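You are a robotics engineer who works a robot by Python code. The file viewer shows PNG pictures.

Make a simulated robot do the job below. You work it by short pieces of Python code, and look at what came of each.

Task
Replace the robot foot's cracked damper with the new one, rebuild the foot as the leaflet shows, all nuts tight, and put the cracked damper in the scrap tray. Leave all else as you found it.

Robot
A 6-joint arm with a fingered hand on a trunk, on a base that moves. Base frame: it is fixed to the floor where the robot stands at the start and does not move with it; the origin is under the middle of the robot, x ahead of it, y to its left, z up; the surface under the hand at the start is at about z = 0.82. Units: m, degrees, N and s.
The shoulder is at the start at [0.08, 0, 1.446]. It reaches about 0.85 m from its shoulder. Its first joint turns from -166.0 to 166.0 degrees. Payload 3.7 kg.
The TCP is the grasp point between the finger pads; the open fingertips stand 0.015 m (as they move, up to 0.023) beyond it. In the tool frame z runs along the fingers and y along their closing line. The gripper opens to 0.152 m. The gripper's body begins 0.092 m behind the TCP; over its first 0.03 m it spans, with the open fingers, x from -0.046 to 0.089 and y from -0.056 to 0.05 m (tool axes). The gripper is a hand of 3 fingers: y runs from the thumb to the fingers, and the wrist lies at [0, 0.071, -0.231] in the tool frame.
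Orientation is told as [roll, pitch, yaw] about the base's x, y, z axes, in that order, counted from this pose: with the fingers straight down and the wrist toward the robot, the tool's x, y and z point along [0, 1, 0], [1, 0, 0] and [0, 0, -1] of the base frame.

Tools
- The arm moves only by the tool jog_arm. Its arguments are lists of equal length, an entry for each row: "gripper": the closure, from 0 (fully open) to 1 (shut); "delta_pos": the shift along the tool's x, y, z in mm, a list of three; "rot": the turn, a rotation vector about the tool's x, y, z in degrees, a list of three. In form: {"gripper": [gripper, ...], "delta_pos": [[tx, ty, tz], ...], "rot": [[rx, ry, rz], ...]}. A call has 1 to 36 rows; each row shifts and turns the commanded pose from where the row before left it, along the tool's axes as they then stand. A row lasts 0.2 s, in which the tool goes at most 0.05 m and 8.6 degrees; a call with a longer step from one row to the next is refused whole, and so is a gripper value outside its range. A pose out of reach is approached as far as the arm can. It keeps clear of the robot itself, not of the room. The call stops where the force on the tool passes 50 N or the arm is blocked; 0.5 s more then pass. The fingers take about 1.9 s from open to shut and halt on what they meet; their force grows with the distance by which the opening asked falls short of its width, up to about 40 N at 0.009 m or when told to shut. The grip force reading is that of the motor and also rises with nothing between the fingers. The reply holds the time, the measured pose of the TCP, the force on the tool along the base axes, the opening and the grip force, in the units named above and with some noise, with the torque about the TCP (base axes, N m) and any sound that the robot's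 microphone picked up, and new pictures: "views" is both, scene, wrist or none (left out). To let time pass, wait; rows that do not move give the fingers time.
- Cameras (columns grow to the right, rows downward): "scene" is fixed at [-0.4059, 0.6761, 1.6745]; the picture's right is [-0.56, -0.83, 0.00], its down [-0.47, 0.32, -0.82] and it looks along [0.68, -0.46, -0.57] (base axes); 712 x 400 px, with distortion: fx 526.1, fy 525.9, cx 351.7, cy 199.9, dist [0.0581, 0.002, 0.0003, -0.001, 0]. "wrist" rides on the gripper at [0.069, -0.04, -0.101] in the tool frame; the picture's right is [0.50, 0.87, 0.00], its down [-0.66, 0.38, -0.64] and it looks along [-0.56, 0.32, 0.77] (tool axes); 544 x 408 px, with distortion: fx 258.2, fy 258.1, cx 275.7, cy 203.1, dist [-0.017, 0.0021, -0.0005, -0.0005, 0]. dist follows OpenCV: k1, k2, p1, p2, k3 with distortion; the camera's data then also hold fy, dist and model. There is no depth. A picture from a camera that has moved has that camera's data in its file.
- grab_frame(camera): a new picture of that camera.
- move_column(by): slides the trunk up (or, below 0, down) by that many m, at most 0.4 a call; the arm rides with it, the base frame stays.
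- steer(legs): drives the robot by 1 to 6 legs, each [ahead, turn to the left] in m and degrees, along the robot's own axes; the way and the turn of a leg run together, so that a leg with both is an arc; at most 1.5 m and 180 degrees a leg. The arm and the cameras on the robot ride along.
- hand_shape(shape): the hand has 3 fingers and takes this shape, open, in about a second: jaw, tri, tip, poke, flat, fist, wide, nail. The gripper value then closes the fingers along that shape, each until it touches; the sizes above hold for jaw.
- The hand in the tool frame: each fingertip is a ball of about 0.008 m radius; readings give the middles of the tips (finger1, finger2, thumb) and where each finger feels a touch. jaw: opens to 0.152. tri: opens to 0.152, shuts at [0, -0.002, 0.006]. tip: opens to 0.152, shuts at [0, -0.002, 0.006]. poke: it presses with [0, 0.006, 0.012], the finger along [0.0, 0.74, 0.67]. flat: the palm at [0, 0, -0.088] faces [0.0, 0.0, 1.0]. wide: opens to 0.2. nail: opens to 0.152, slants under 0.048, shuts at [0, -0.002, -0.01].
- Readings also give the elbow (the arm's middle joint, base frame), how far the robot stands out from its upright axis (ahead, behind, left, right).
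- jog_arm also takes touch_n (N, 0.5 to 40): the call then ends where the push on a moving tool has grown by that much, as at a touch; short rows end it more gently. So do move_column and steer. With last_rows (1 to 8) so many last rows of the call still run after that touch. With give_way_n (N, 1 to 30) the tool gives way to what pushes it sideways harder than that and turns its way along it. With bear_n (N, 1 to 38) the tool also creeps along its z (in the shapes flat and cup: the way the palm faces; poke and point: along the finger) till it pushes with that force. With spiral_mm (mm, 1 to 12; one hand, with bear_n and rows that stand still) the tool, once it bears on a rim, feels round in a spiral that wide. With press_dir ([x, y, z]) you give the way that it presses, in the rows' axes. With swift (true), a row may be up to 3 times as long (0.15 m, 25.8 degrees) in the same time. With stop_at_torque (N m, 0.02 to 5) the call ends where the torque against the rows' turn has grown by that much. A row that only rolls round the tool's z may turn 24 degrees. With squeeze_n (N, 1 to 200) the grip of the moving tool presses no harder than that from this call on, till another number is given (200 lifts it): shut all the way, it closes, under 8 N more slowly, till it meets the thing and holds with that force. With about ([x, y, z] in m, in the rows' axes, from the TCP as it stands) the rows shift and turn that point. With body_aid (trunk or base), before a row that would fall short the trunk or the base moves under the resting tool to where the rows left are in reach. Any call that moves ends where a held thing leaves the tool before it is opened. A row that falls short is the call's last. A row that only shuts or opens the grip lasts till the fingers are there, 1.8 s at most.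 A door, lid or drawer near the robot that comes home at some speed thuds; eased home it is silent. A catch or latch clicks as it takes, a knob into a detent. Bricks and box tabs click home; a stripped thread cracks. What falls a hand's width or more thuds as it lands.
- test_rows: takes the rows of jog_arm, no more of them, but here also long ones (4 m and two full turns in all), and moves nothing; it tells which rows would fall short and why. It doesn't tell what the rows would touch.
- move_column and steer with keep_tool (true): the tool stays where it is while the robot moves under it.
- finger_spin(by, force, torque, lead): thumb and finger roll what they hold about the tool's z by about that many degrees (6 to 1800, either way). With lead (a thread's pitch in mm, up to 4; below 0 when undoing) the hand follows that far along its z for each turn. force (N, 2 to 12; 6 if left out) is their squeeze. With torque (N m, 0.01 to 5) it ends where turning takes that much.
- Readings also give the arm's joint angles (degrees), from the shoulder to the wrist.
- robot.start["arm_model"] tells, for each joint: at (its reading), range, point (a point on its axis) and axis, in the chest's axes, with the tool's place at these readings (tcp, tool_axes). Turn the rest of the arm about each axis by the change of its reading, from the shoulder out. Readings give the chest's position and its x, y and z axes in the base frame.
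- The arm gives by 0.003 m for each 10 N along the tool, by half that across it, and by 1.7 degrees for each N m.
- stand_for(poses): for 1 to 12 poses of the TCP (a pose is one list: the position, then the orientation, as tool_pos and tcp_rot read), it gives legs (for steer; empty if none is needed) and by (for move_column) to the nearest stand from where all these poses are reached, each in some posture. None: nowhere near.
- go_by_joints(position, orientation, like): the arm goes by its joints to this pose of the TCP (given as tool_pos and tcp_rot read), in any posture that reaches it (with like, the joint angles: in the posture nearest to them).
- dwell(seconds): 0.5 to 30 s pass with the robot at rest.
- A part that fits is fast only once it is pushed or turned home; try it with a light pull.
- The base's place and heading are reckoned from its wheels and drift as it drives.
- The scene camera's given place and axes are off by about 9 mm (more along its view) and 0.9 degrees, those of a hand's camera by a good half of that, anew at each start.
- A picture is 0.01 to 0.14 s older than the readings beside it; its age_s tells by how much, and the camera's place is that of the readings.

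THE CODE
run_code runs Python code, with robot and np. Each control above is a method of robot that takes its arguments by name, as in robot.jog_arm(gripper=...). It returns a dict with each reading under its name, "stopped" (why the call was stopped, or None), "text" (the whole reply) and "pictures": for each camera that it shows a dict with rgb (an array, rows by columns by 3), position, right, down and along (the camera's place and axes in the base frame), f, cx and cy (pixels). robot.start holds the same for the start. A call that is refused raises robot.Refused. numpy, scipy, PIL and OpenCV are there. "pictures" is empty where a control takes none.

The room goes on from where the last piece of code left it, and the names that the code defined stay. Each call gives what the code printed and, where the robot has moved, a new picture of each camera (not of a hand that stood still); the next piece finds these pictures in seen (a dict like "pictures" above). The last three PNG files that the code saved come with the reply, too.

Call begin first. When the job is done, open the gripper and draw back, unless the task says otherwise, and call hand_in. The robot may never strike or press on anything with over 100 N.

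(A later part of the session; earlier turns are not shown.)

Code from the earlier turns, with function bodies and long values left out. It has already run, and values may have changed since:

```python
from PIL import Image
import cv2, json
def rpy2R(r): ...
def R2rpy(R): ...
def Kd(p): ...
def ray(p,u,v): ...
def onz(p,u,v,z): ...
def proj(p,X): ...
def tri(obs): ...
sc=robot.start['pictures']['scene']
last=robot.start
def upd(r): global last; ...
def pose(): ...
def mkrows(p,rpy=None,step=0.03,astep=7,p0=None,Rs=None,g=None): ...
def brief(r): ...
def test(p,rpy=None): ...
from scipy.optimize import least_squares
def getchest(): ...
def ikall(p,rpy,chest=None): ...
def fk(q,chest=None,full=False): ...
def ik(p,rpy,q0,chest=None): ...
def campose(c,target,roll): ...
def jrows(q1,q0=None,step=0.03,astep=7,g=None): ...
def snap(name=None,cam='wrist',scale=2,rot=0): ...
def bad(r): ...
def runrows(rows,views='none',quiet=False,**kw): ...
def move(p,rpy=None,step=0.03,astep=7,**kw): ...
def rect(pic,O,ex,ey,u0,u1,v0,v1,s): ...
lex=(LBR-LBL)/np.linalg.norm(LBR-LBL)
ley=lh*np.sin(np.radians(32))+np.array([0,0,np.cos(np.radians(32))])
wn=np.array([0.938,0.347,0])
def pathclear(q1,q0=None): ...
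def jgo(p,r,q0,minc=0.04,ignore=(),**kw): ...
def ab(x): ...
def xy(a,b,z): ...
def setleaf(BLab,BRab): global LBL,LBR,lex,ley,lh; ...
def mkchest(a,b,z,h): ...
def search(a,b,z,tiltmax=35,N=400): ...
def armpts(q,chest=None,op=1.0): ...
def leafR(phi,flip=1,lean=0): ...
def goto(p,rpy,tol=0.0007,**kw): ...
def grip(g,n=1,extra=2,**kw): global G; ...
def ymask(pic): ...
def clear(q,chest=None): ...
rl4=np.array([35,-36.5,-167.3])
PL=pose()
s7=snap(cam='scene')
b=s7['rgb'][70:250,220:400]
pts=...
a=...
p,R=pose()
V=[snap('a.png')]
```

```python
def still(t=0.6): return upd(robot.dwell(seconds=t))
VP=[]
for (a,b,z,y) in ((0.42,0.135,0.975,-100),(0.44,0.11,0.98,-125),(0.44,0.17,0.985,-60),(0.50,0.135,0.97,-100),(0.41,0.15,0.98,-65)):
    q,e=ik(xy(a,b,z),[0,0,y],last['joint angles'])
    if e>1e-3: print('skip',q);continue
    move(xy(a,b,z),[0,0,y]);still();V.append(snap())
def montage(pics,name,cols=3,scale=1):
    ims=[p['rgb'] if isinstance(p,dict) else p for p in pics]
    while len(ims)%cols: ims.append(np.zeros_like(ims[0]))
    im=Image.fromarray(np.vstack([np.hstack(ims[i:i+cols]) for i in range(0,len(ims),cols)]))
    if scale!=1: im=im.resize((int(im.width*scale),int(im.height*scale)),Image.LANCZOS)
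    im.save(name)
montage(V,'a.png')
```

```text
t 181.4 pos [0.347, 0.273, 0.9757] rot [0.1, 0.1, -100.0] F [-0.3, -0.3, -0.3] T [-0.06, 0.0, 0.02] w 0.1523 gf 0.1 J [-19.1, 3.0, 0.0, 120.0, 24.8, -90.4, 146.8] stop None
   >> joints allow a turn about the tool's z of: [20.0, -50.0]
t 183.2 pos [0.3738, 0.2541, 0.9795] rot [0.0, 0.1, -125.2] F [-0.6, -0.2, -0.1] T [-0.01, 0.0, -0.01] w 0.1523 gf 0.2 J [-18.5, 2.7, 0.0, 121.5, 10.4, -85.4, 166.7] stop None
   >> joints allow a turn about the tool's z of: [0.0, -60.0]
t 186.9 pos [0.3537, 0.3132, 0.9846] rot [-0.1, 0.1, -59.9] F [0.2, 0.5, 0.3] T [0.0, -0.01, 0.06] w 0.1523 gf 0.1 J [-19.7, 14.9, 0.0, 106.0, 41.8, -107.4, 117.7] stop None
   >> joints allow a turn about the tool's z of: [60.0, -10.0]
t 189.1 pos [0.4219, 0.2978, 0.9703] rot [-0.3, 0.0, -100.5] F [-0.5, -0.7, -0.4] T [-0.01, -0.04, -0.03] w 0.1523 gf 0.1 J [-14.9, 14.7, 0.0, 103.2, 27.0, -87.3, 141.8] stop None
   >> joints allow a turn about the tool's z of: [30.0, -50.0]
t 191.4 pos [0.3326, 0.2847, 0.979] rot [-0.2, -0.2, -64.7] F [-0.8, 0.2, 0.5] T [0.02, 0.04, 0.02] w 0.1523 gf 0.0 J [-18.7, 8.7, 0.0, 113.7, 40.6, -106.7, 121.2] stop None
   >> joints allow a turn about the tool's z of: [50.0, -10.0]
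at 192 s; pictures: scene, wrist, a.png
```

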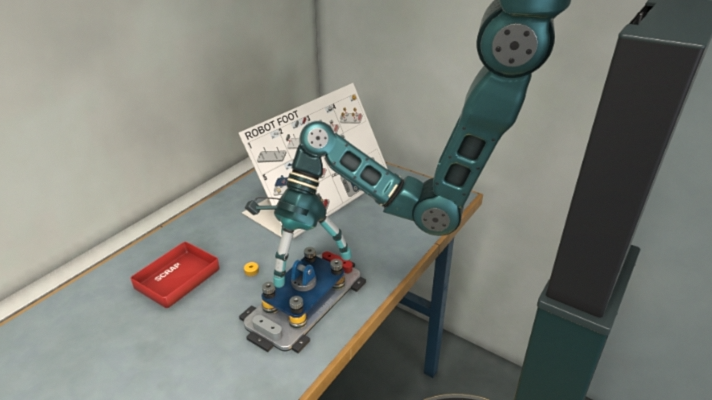

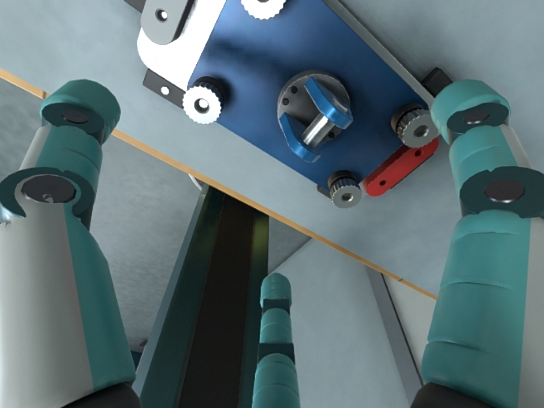

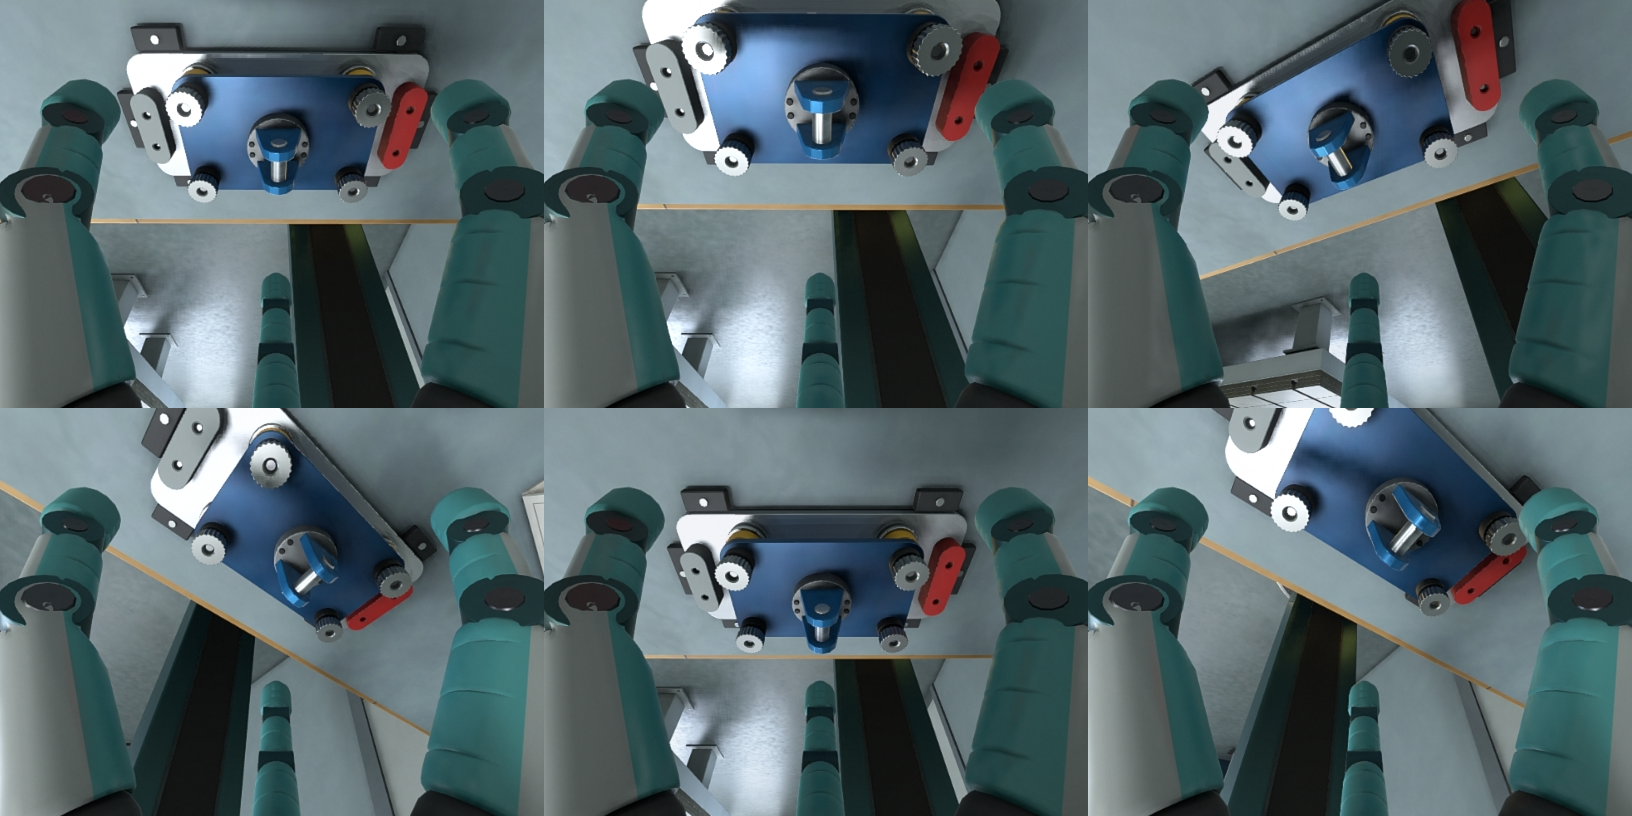

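```python
obs={'n1':{0:(184,109),1:(163,50),2:(146,141),3:(270,57),4:(187,167)},
'n4':{0:(371.5,109),1:(395,50),2:(321,53),3:(395,175),4:(367,168),5:(421,131)},
'n2':{0:(202,191),1:(187,160),2:(204,208),3:(208,141),4:(205,234),5:(202,104)},
'n3':{0:(352.5,191),1:(366,160),2:(353,152),3:(328,220),4:(349,234),5:(346,196)}}
NP={}
for n,o in obs.items():
    X,e=tri([(V[i],*uv) for i,uv in o.items()]);NP[n]=X;print(n,X,ab(X),[x.tolist() for x in e])
EX=np.array([1.,0,0]);EY=np.array([0,1.,0])
def topview(pic,X,half=0.02,s=6000,cross=True):
    im=rect(pic,np.array(X),EX,EY,-half,half-1e-9,-half+1e-9,half,s).copy()
    c=im.shape[0]//2
    if cross:
        cv2.line(im,(c-6,c),(c+6,c),(255,0,0),1);cv2.line(im,(c,c-6),(c,c+6),(255,0,0),1)
    return im
montage([topview(V[i],NP[n]) for n in ('n1','n2','n3','n4') for i in range(6)],'a.png',6)
```

```text
n1 [0.373  0.3536 0.9004] [0.4726 0.2023 0.9004] [[-0.7, -1.4], [-1.4, 0.2], [0.4, -0.1], [-0.1, 1.0], [0.9, 0.3]]
n4 [0.4207 0.2233 0.9017] [0.4721 0.0634 0.9017] [[0.0, -0.8], [-1.2, 0.3], [-0.1, 0.1], [0.3, 1.2], [0.0, -0.5], [-0.3, 0.2]]
n2 [0.3015 0.3283 0.9002] [0.3967 0.2033 0.9002] [[-0.8, -1.6], [0.9, 0.1], [-0.1, 1.0], [-0.4, -0.4], [-0.2, 0.0], [1.0, 1.6]]
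n3 [0.3483 0.1959 0.8979] [0.3947 0.0629 0.8979] [[-0.7, -1.7], [-0.8, 0.2], [-0.2, 0.2], [0.1, 3.0], [0.2, -1.0], [-0.3, -0.4]]
at 192 s; pictures: a.png
```

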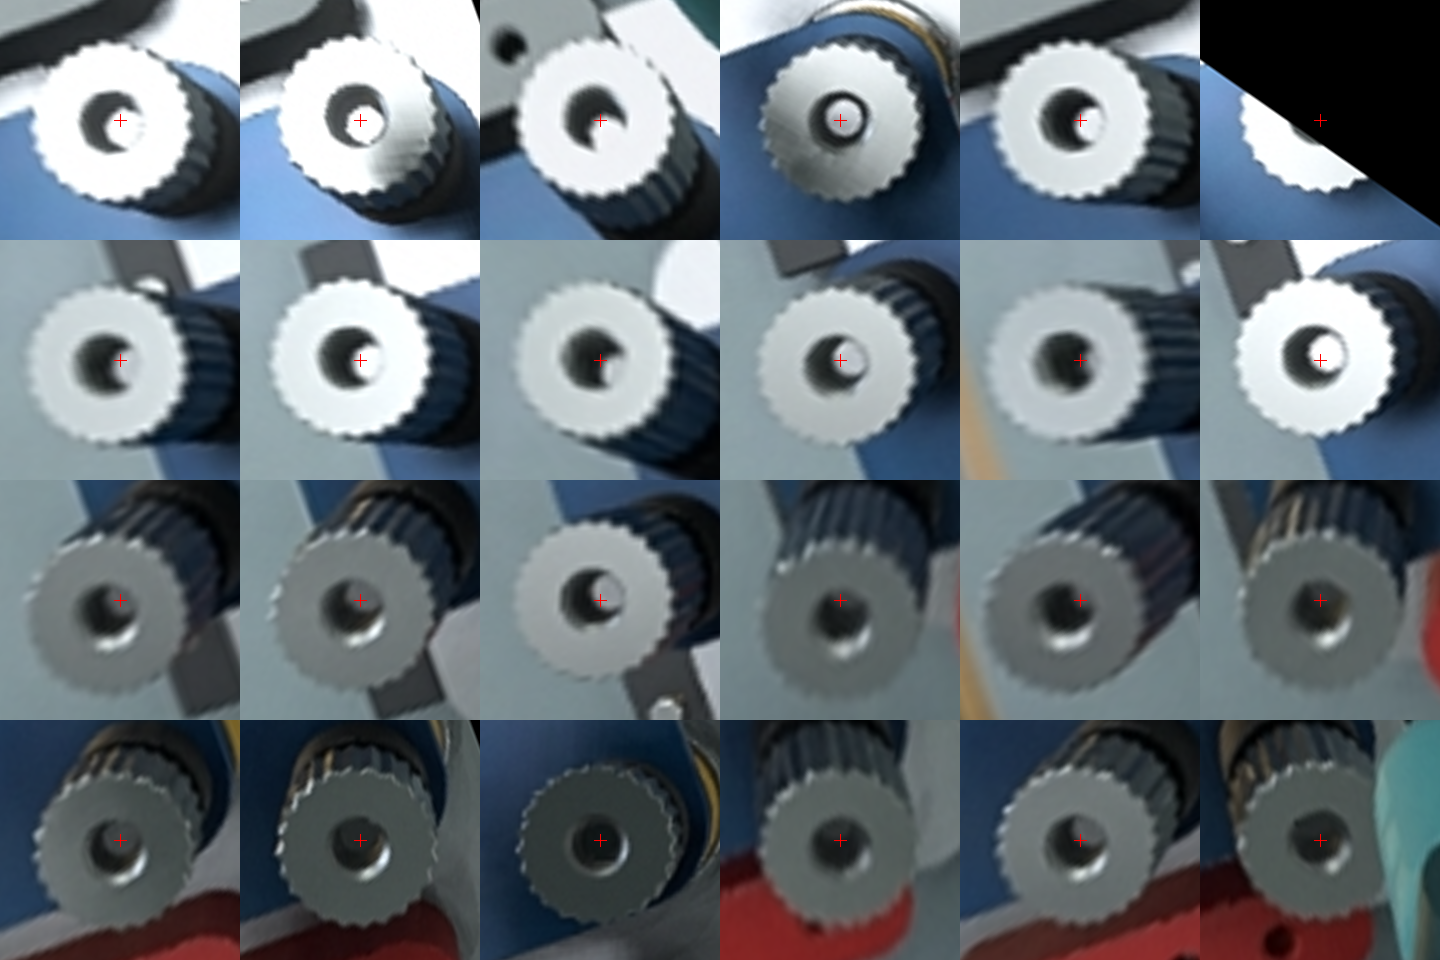

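```python
cc={'n1':{0:(113,121),1:(116,117),2:(116,119),3:(121,122),4:(112,120)},
'n2':{0:(107,124),1:(112,119),2:(114,118),3:(117,125),4:(107,123),5:(115,117)},
'n3':{0:(108,133),1:(114,130),2:(113,119),3:(120,138),4:(106,133),5:(119,132)},
'n4':{0:(115,127),1:(119,126),2:(120,123),3:(118,124),4:(116,125),5:(117,121)}}
OB=[]
for n,o in cc.items():
    for i,(u,v) in o.items():
        X=NP[n]+np.array([(u-120)/6000,-(v-120)/6000,0]);OB.append((n,V[i],proj(V[i],X)[0]))
def corr(pic,c):
    Rc=np.c_[pic['right'],pic['down'],pic['along']]
    q=dict(pic);q['position']=pic['position']+Rc@c[:3];R=Rc@cv2.Rodrigues(np.array(c[3:6]))[0]
    q['right'],q['down'],q['along']=R.T;return q
def bundle(OB,P0,extra=None):
    names=list(P0)
    def f(x):
        r=[x[:3]/0.003,x[3:6]/np.radians(0.4)]
        for n,pic,uv in OB:
            k=names.index(n);r.append((proj(corr(pic,x[:6]),x[6+3*k:9+3*k])[0]-uv)/0.7)
        if extra: r.append(extra(x))
        return np.concatenate(r)
    s=least_squares(f,np.r_[np.zeros(6),np.concatenate([P0[n] for n in names])],x_scale=0.001)
    return s.x[:6],{n:s.x[6+3*k:9+3*k] for k,n in enumerate(names)},s
c,P,s_=bundle(OB,NP);print(c[:3],np.degrees(c[3:]),np.std(s_.fun[6:])*.7)
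for n in P: print(n,P[n],ab(P[n]))
print(s_.fun[6:].reshape(-1,2).round(1).tolist())
# camera nominal pose in tool frame from many pictures
pp,R=pose();pic=V[-1];print(R.T@(pic['position']-pp),proj(pic,pp),proj(corr(pic,c),pp))
```

```text
[0.0005 0.0005 0.0006] [ 0.0139 -0.1841  0.0768] 0.3878717294605329
n1 [0.3727 0.3529 0.9026] [0.4721 0.2017 0.9026]
n4 [0.4196 0.2225 0.9022] [0.4708 0.0631 0.9022]
n2 [0.3015 0.328  0.9025] [0.3966 0.203  0.9025]
n3 [0.3485 0.197  0.9022] [0.3952 0.0639 0.9022]
[[-0.2, -0.8], [0.5, -0.4], [-0.6, 0.3], [-0.8, 0.6], [0.4, 0.2], [-0.6, -1.1], [0.0, -0.3], [0.0, 0.6], [-0.9, -0.2], [-0.2, -0.0], [1.0, 0.9], [-0.4, -0.8], [-0.4, -0.5], [0.9, 0.6], [-0.3, -0.0], [-0.1, 0.5], [0.6, -0.0], [-0.1, -1.1], [-0.9, -0.1], [0.7, 1.0], [0.1, -0.0], [0.4, -0.1], [0.7, 0.3]]
[ 0.0703 -0.0408 -0.1025] [[275.82   196.2326]] [[275.6304 195.2782]]
at 192 s; pictures: none, as the robot has not moved
```

```python
NP=P;CC=c
for i in range(4):
    r=robot.grab_frame(camera='wrist');pic=r['pictures']['wrist'];print(pic['position'],pic['along'],r.get('tool_pos'))
for i in range(3): r=still(0.5);print(r['tool_pos'],r['tcp_rot'],r['chest position'])
move(xy(0.55,0.17,0.98),[0,0,-100])
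r=upd(robot.hand_shape(shape='tip'));G=0;brief(r);print(r['fingertips'])
move(xy(0.58,0.18,0.89),[0,0,-100]);still();S1=snap()
im=Image.fromarray(S1['rgb']).resize((1632,1224),Image.LANCZOS);im=np.array(im)
for n in ('n1','n4'):
    for z in np.arange(0.82,0.911,0.01):
        u,v=(proj(corr(S1,CC),np.r_[NP[n][:2],z]+wn*0.014)[0]+.5)*3
        cv2.circle(im,(int(u),int(v)),2,(255,0,0),-1);cv2.putText(im,'%d'%round(z*1000),(int(u)+8,int(v)+4),0,0.45,(255,0,0),1)
Image.fromarray(im).save('a.png')
```

```text
[0.3792 0.3519 1.0808] [-0.3677 -0.5304 -0.7638] None
[0.3792 0.3519 1.0808] [-0.3677 -0.5304 -0.7638] None
[0.3792 0.3519 1.0808] [-0.3677 -0.5304 -0.7638] None
[0.3792 0.3519 1.0808] [-0.3677 -0.5304 -0.7638] None
[0.3328, 0.2847, 0.9788] [-0.2, -0.2, -64.9] [0.0352, -0.0116, 1.4311]
[0.3328, 0.2847, 0.9788] [-0.2, -0.2, -64.9] [0.0352, -0.0116, 1.4311]
[0.3328, 0.2847, 0.9788] [-0.2, -0.2, -64.9] [0.0352, -0.0116, 1.4311]
t 195.0 pos [0.4578, 0.3501, 0.9802] rot [0.1, -0.1, -100.2] F [-0.4, 0.8, -0.8] T [0.01, 0.01, -0.01] w 0.1523 gf 0.2 J [-17.9, 24.5, 0.0, 89.8, 25.4, -83.0, 142.3] stop None
   >> joints allow a turn about the tool's z of: [30.0, -70.0]
t 195.9 pos [0.457, 0.3502, 0.9809] rot [0.2, 0.1, -99.9] F [0.1, 0.3, -0.4] T [0.02, -0.01, 0.01] w 0.1523 gf 0.0 J [-17.9, 24.3, 0.0, 90.1, 25.5, -82.9, 142.1] stop None
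[[0.0731, 0.042, 0.0063], [-0.0727, 0.0418, 0.0056], [0.0003, -0.0851, 0.006]]
t 197.3 pos [0.4839, 0.3691, 0.8902] rot [0.1, -0.1, -100.0] F [-0.5, 0.4, -0.3] T [-0.02, -0.01, -0.01] w 0.1523 gf 0.0 J [-17.9, 29.2, 0.0, 61.7, 28.8, -62.1, 131.0] stop None
   >> joints allow a turn about the tool's z of: [30.0, -50.0]
at 198 s; pictures: scene, wrist, a.png
```

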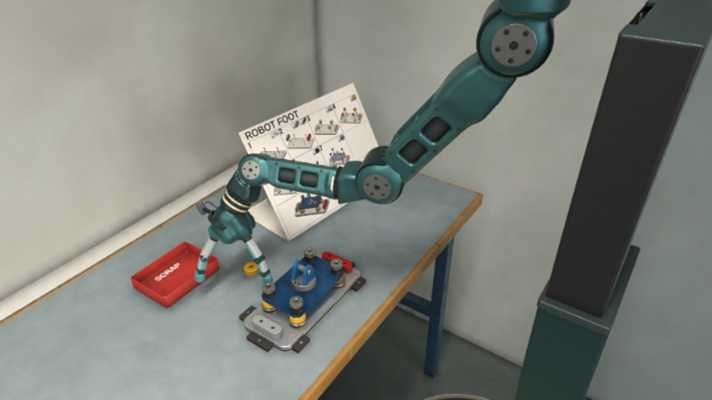

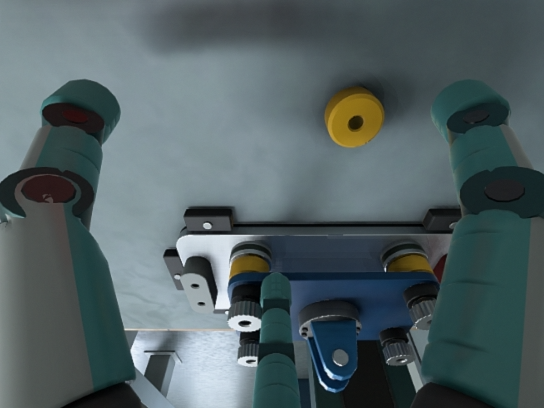

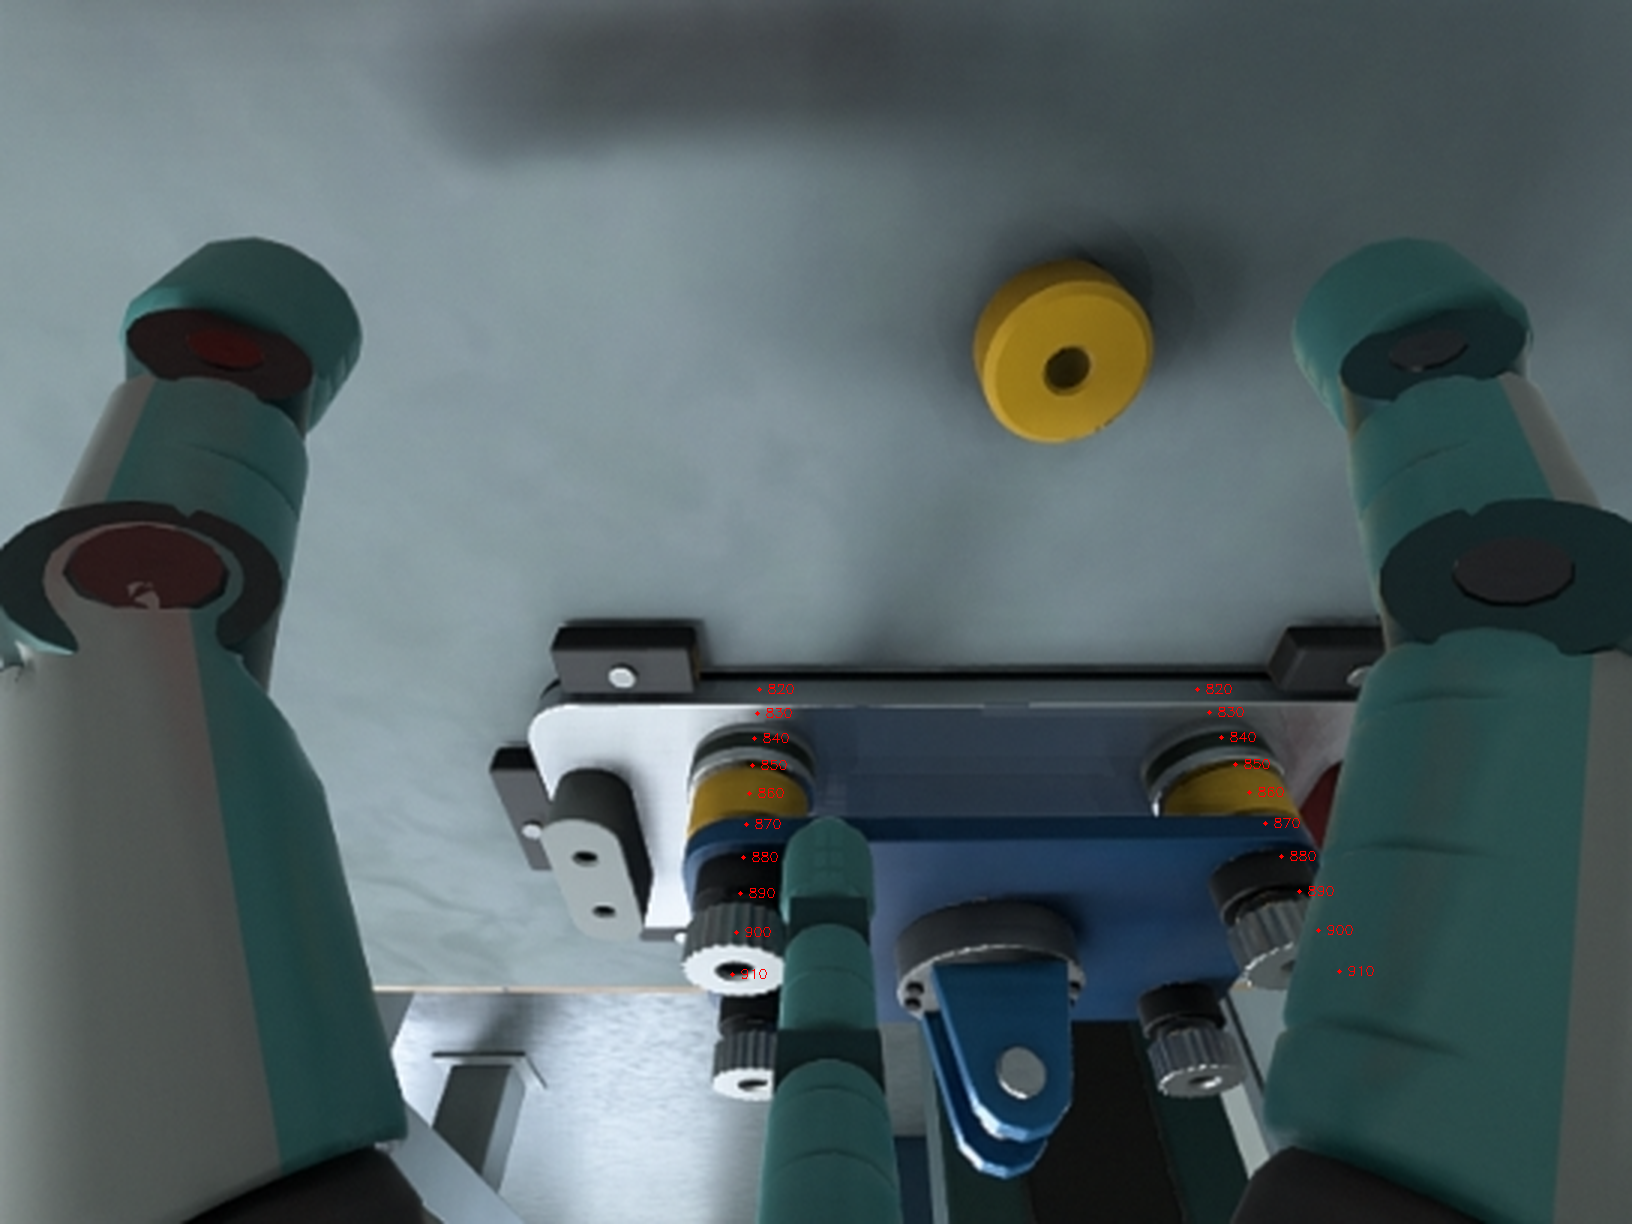

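```python
pp,R=pose();print(R.T@(S1['position']-pp))
move(xy(0.58,0.18,0.97),[0,0,-100])
grip(0.68,2,1);OP=0.4
print(last['fingertips'])
YN=dict(n1=-100,n2=-70,n3=-125,n4=-100)
def over(n,z,**kw): return goto(np.r_[NP[n][:2],z],[0,0,YN[n]],**kw)
over('n1',0.935);still();A=snap()
pp,R=pose();print(R.T@(A['position']-pp))
im=np.array(Image.fromarray(A['rgb']).resize((1088,816),Image.LANCZOS))
Image.fromarray(im).save('a.png');Image.fromarray(topview(corr(A,CC),NP['n1'],0.025,12000)).save('b.png')
```

```text
[ 0.0691 -0.0411 -0.101 ]
t 199.0 pos [0.4792, 0.3718, 0.9696] rot [-0.3, -0.1, -100.0] F [-0.4, -0.3, 0.7] T [-0.03, 0.01, 0.0] w 0.1523 gf 0.1 J [-18.2, 29.5, 0.0, 78.8, 26.0, -77.7, 140.0] stop None
   >> joints allow a turn about the tool's z of: [30.0, -90.0]
t 201.9 pos [0.4793, 0.372, 0.9694] rot [-0.4, -0.1, -100.0] F [-0.4, -0.8, 0.6] T [0.02, -0.03, 0.01] w 0.0484 gf 0.0 J [-18.3, 29.6, 0.0, 78.6, 26.0, -77.7, 140.0] stop None
   >> mean force: [0.03, 0.01, -0.19]
   >> joints allow a turn about the tool's z of: [30.0, -90.0]
[[0.0273, 0.0153, 0.0063], [-0.0265, 0.016, 0.006], [0.0006, -0.0321, 0.0056]]
t 204.7 pos [0.3729, 0.3521, 0.934] rot [-0.3, 0.1, -99.7] F [0.7, 0.6, 0.6] T [-0.02, -0.01, 0.02] w 0.0488 gf 0.0 J [-26.1, 12.6, 0.0, 98.0, 22.0, -76.9, 147.5] stop None
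   >> joints allow a turn about the tool's z of: [20.0, -70.0]
[ 0.069  -0.04   -0.1023]
at 205 s; pictures: scene, wrist, a.png, b.png
```

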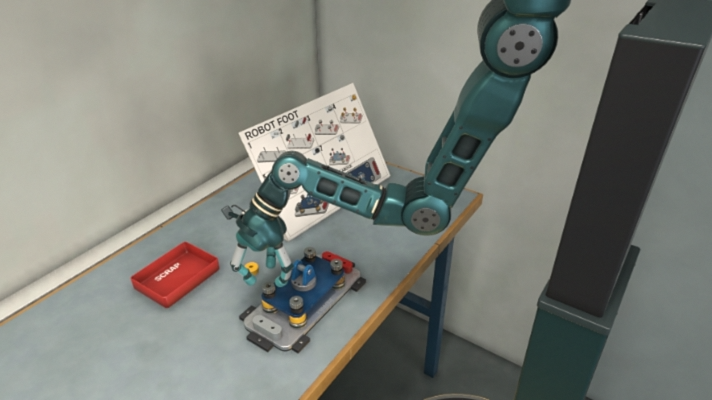

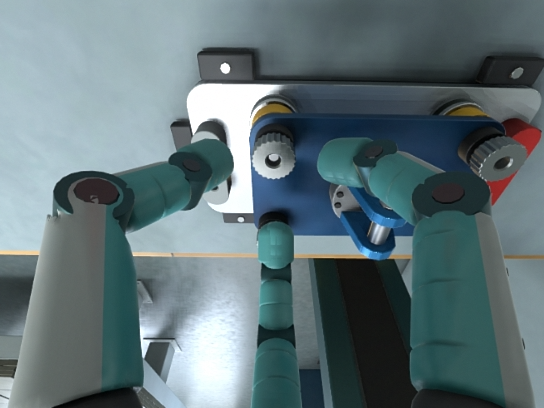

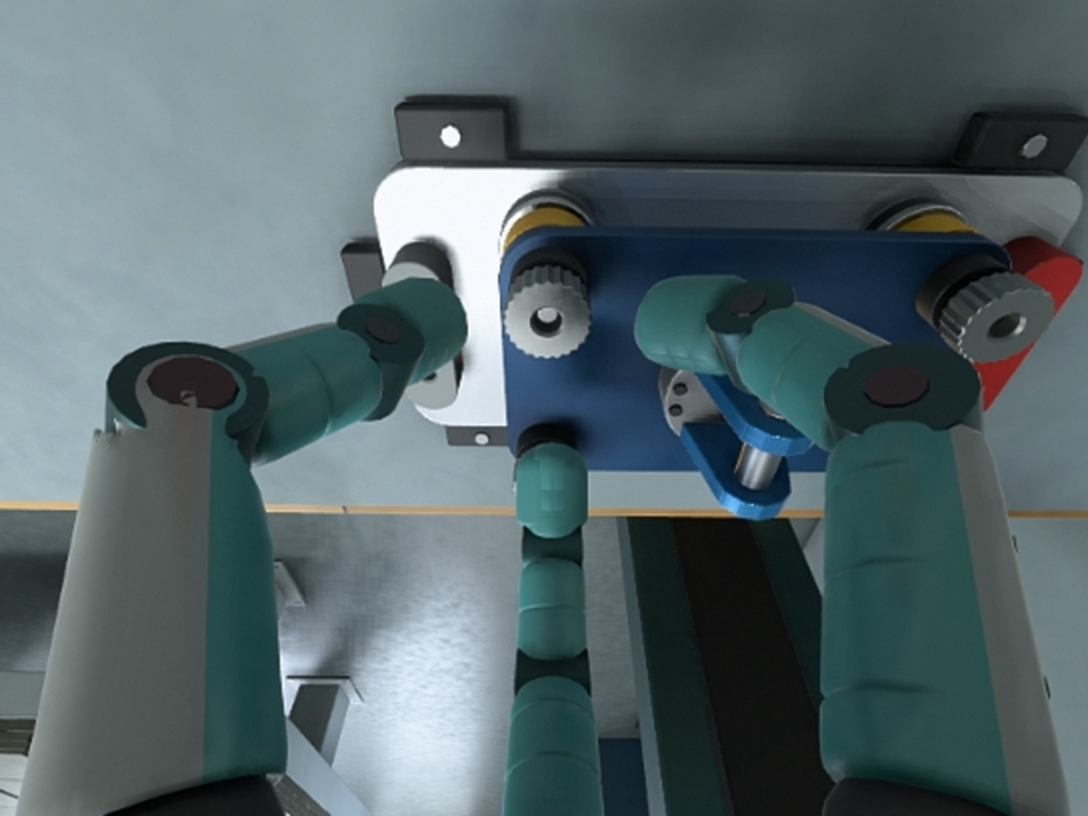

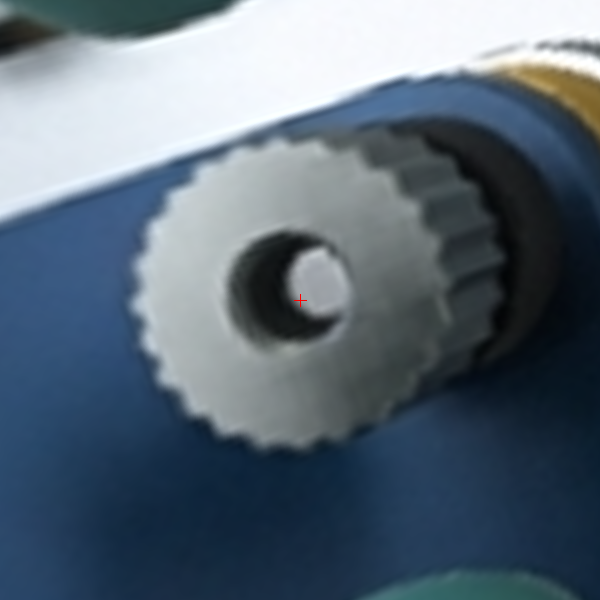

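```python
c30,s30,c40,s40=np.cos(np.radians(30)),.5,np.cos(np.radians(40)),np.sin(np.radians(40))
CR=np.c_[[.5,c30,0],[-c30*c40,s30*c40,-s40],[-c30*s40,s30*s40,c40]];CT=np.array([0.0693,-0.04,-0.101])
def tcp(pic):
    Rc=np.c_[pic['right'],pic['down'],pic['along']];U,_,Vt=np.linalg.svd(Rc);R=U@Vt@CR.T
    return pic['position']-R@CT,R
def cpose(): return tcp(snap())
def fine(p,rpy,tol=0.0004,atol=0.25,n=4,verbose=True,**kw):
    p=np.array(p,float);r=last
    for i in range(n):
        pp,R=cpose();ae=np.degrees(np.linalg.norm(cv2.Rodrigues(R.T@rpy2R(rpy))[0]))
        if np.linalg.norm(pp-p)<tol and ae<atol: break
        st=kw.pop('step',None) if False else None
        rows=mkrows(p,rpy,0.015,5,p0=pp,Rs=R)
        for k in rows: rows[k]=rows[k]+[G if k=='gripper' else [0,0,0]]
        r=runrows(rows,quiet=True,**kw)
        if bad(r): break
    pp,R=cpose()
    if verbose: print('fine',i,'err mm',np.round((pp-p)*1000,2),np.round(R2rpy(R)-rpy,2),'read',np.round((np.array(last['tool_pos'])-pp)*1000,1),'F',last['force'])
    return r
pp,R=tcp(A);print(pp,R2rpy(R),last['tool_pos'],last['tcp_rot'])
Xn=NP['n1']+[(290-300)/12000,(300-293)/12000,0];print(Xn)
fine(np.r_[NP['n1'][:2],0.92],[0,0,-100]);A=snap()
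fine(np.r_[NP['n1'][:2],0.9025],[0,0,-100],touch_n=4);B=snap('a.png')
montage([topview(corr(x,CC),NP['n1'],0.025,12000) for x in (A,B)],'b.png',2)
```

```text
[0.3726 0.3521 0.9355] [ -0.3362   0.0987 -99.6357] [0.373, 0.3522, 0.9342] [-0.3, 0.1, -99.7]
[0.3719 0.3535 0.9026]
fine 3 err mm [-0.95 -0.75 -0.16] [ 0.01 -0.21 -0.15] read [-0.4 -0.6 -0.7] F [-0.7, -0.1, 0.8]
fine 3 err mm [-0.9   0.52  0.43] [-0.37 -0.25 -0.33] read [-0.1 -0.7  0.1] F [0.5, 0.7, -0.1]
at 211 s; pictures: scene, wrist, a.png, b.png
```

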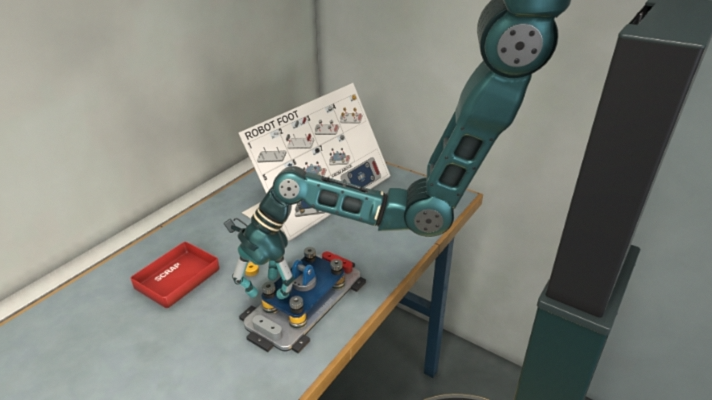

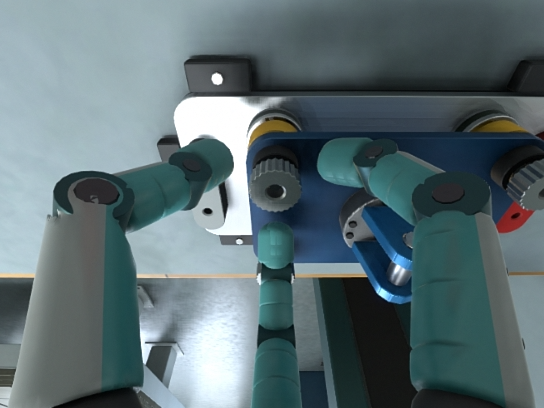

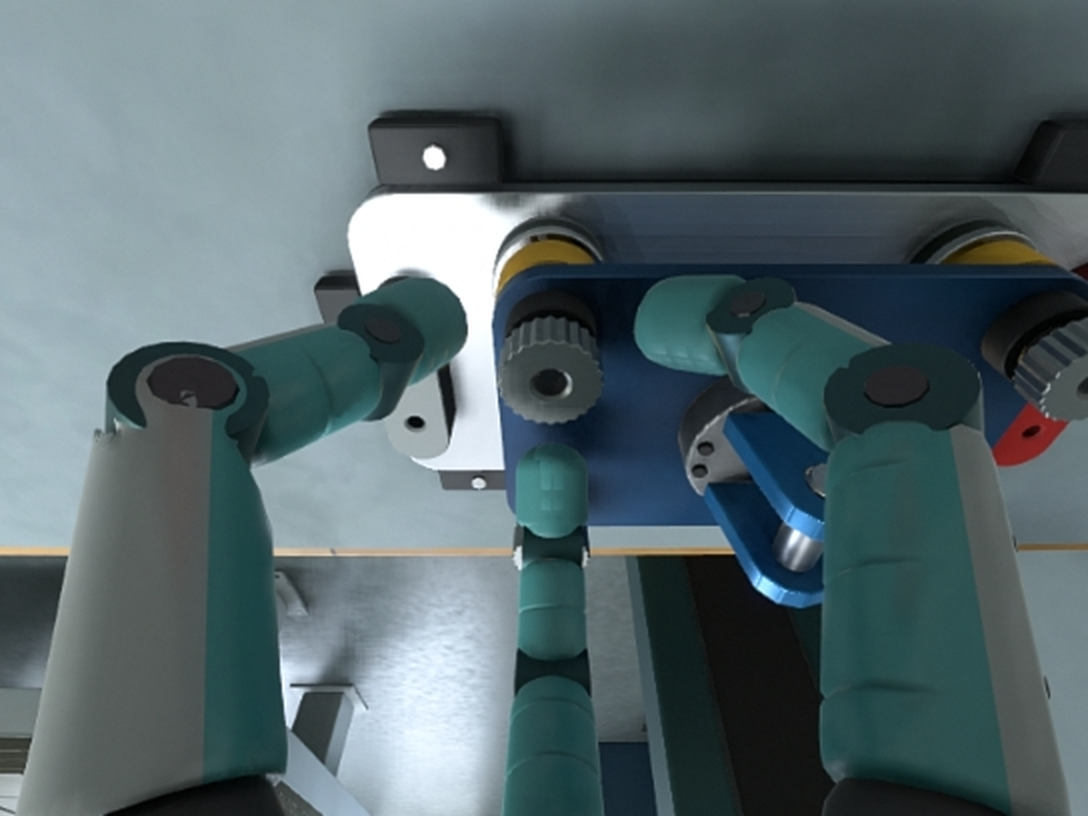

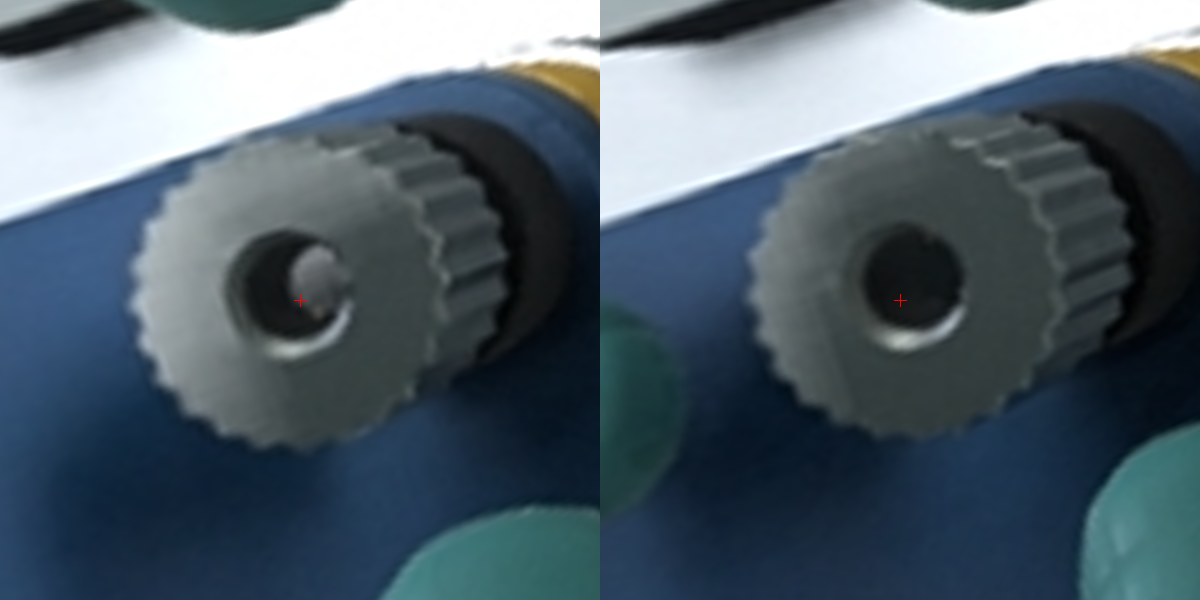

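```python
import re
def touches(r):
    m=re.search(r'touch: (.*)',r['text'])
    if not m: return [None]*3
    return eval(m.group(1).replace('[-,','[None,').replace(' -,',' None,').replace(' -]',' None]'))
def feel(n=6):
    T=[];F=[];C=[];W=[]
    for i in range(n):
        r=still(0.5);T.append(r['fingertips']);F.append(r['mean force'] if 'mean force' in r else r['force']);C.append(touches(r));W.append(r['ft_torque'])
    T=np.mean(T,0);A_=2*(T[1:,:2]-T[0,:2]);b=(T[1:,:2]**2).sum(1)-(T[0,:2]**2).sum();c=np.linalg.solve(A_,b)
    print('tips',np.round(T*1000,1).tolist(),'centre',np.round(c*1000,2),'r',round(np.linalg.norm(T[0,:2]-c)*1000,2),'F',np.round(np.mean(F,0),2),'T',np.round(np.mean(W,0),3))
    print('touch',[np.round(np.mean([x[k] for x in C if x[k]],0)*1000,1).tolist() if any(x[k] for x in C) else None for k in range(3)])
    return c
grip(1.0,1,3,squeeze_n=5)
feel();B=snap('a.png')
```

```text
t 213.4 pos [0.3715, 0.3528, 0.9028] rot [-0.4, -0.4, -100.3] F [-0.3, 0.0, 0.4] T [0.03, -0.02, -0.02] w 0.0252 gf 5.1 J [-26.6, 11.7, 0.0, 92.3, 21.8, -70.5, 146.1] stop None
   >> mean force: [-0.08, 0.08, 0.16]
   >> touch: [[0.0127, 0.0059, 0.0066], [-0.0108, 0.006, 0.0063], [0.001, -0.0155, 0.0059]]
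   >> joints allow a turn about the tool's z of: [20.0, -90.0]
tips [[17.1, 10.2, 6.2], [-16.3, 9.0, 5.2], [0.3, -21.8, 6.6]] centre [ 0.79 -1.66] r 20.14 F [-0.72 -0.51  0.01] T [-0.015  0.005  0.01 ]
touch [[12.9, 6.0, 6.2], [-9.9, 6.0, 6.0], [1.0, -15.1, 6.0]]
at 216 s; pictures: scene, wrist, a.png
```

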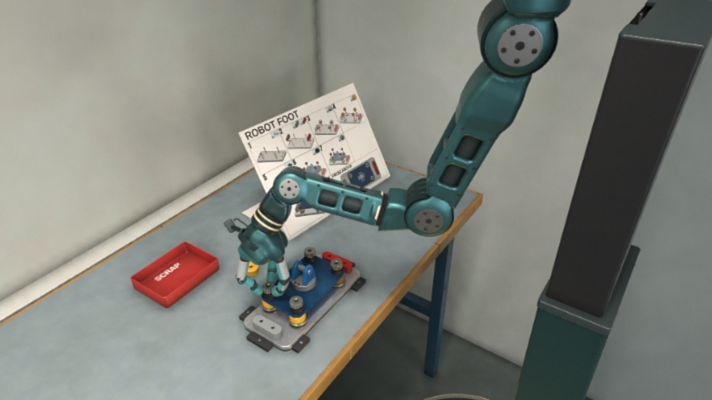

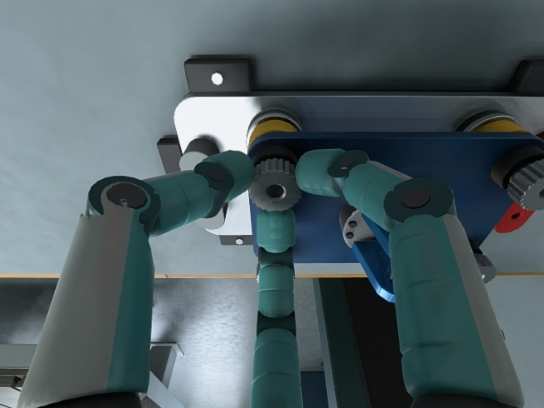

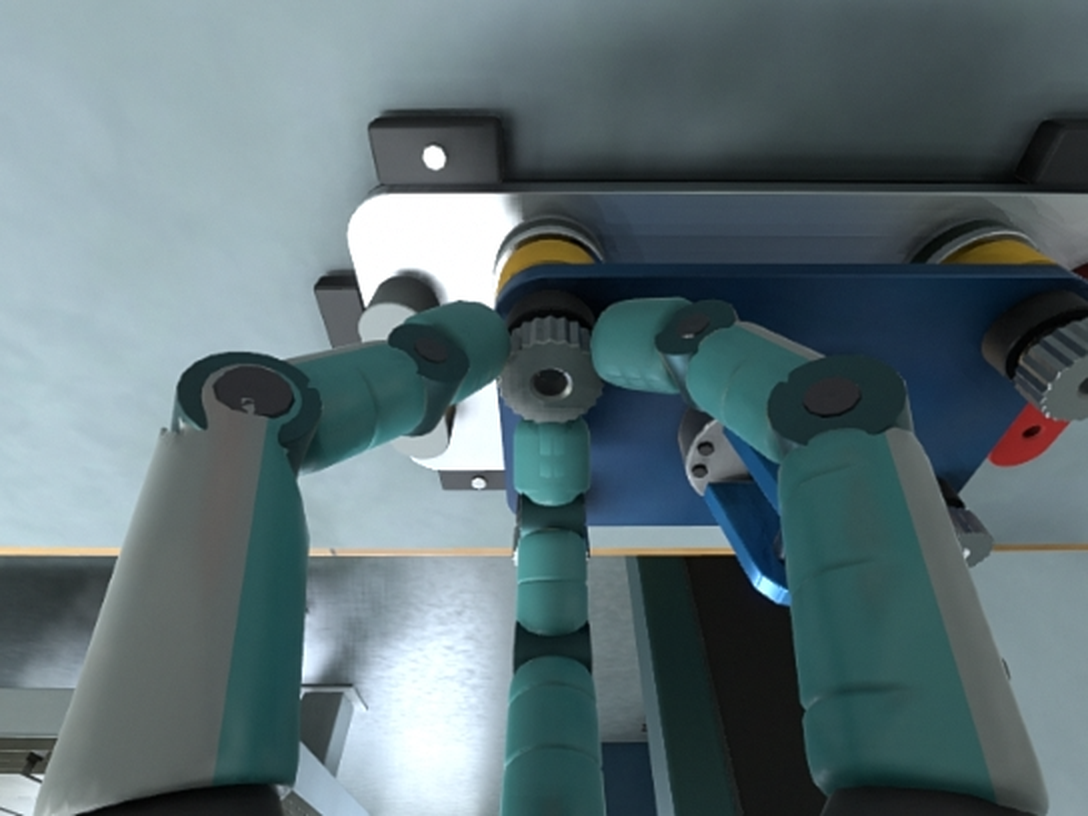

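```python
def jog(d=(0,0,0),rot=(0,0,0),n=1,extra=1,quiet=False,**kw):
    rows=dict(gripper=[G]*(n+extra),delta_pos=[[float(x)/n for x in d]]*n+[[0,0,0]]*extra,rot=[[float(x)/n for x in rot]]*n+[[0,0,0]]*extra)
    return runrows(rows,quiet=quiet,**kw)
grip(0.75,1,1);jog((1.2,-1.4,0))
B0=snap()
r=upd(robot.finger_spin(by=-360,force=8,lead=-1.5));print(r['text'])
B=snap('a.png')
def zoom(pics,name,box=(216,130,336,250),k=5):
    montage([np.array(Image.fromarray(p['rgb']).crop(box).resize(((box[2]-box[0])*k,(box[3]-box[1])*k),Image.LANCZOS)) for p in pics],name,min(3,len(pics)))
zoom([B0,B],'b.png')
```

```text
t 217.8 pos [0.3719, 0.3529, 0.9031] rot [-0.3, -0.3, -100.3] F [0.0, -0.3, -1.0] T [0.0, 0.01, 0.01] w 0.038 gf 0.0 J [-26.6, 11.7, 0.0, 92.3, 21.8, -70.5, 146.1] stop None
   >> mean force: [-0.47, 0.0, -0.1]
   >> joints allow a turn about the tool's z of: [20.0, -90.0]
t 218.3 pos [0.3724, 0.3548, 0.9029] rot [-0.3, -0.3, -100.3] F [0.8, -0.6, -0.5] T [-0.02, -0.02, -0.01] w 0.038 gf 0.0 J [-26.7, 12.1, 0.0, 91.8, 21.8, -70.4, 146.1] stop None
   >> joints allow a turn about the tool's z of: [20.0, -90.0]
time_s: 284.8
tool_pos: [0.3721, 0.3546, 0.9041]
tcp_rot: [0.6, -0.4, -42.0]
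force: [0.1, 0.4, 0.1]
mean force: [-0.05, -0.14, -0.17]
ft_torque: [0.02, 0.02, 0.01]
width: 0.0323
grasp_force: 0.1
shape: tip
fingertips: [[0.0214, 0.0121, 0.0066], [-0.0215, 0.0114, 0.0066], [-0.0003, -0.0242, 0.006]]
joint angles: [-22.5, 22.2, 0.0, 76.7, 40.2, -99.7, 91.3]
elbow: [0.2272, 0.1286, 1.1306]
trunk travel left (down, up): [-0.792, 0.048]
robot x, y, heading: [0.0337, -0.0101, 20.1]
stands out: [0.529, 0.268, 0.321, 0.304]
chest position: [0.0339, -0.0096, 1.4315]
chest axes: [[0.9384, 0.3455, 0.0], [-0.3455, 0.9384, -0.0001], [0.0, 0.0001, 1.0]]
fingers rolled: -360.0
strokes: 7
at 285 s; pictures: scene, wrist, a.png, b.png
```

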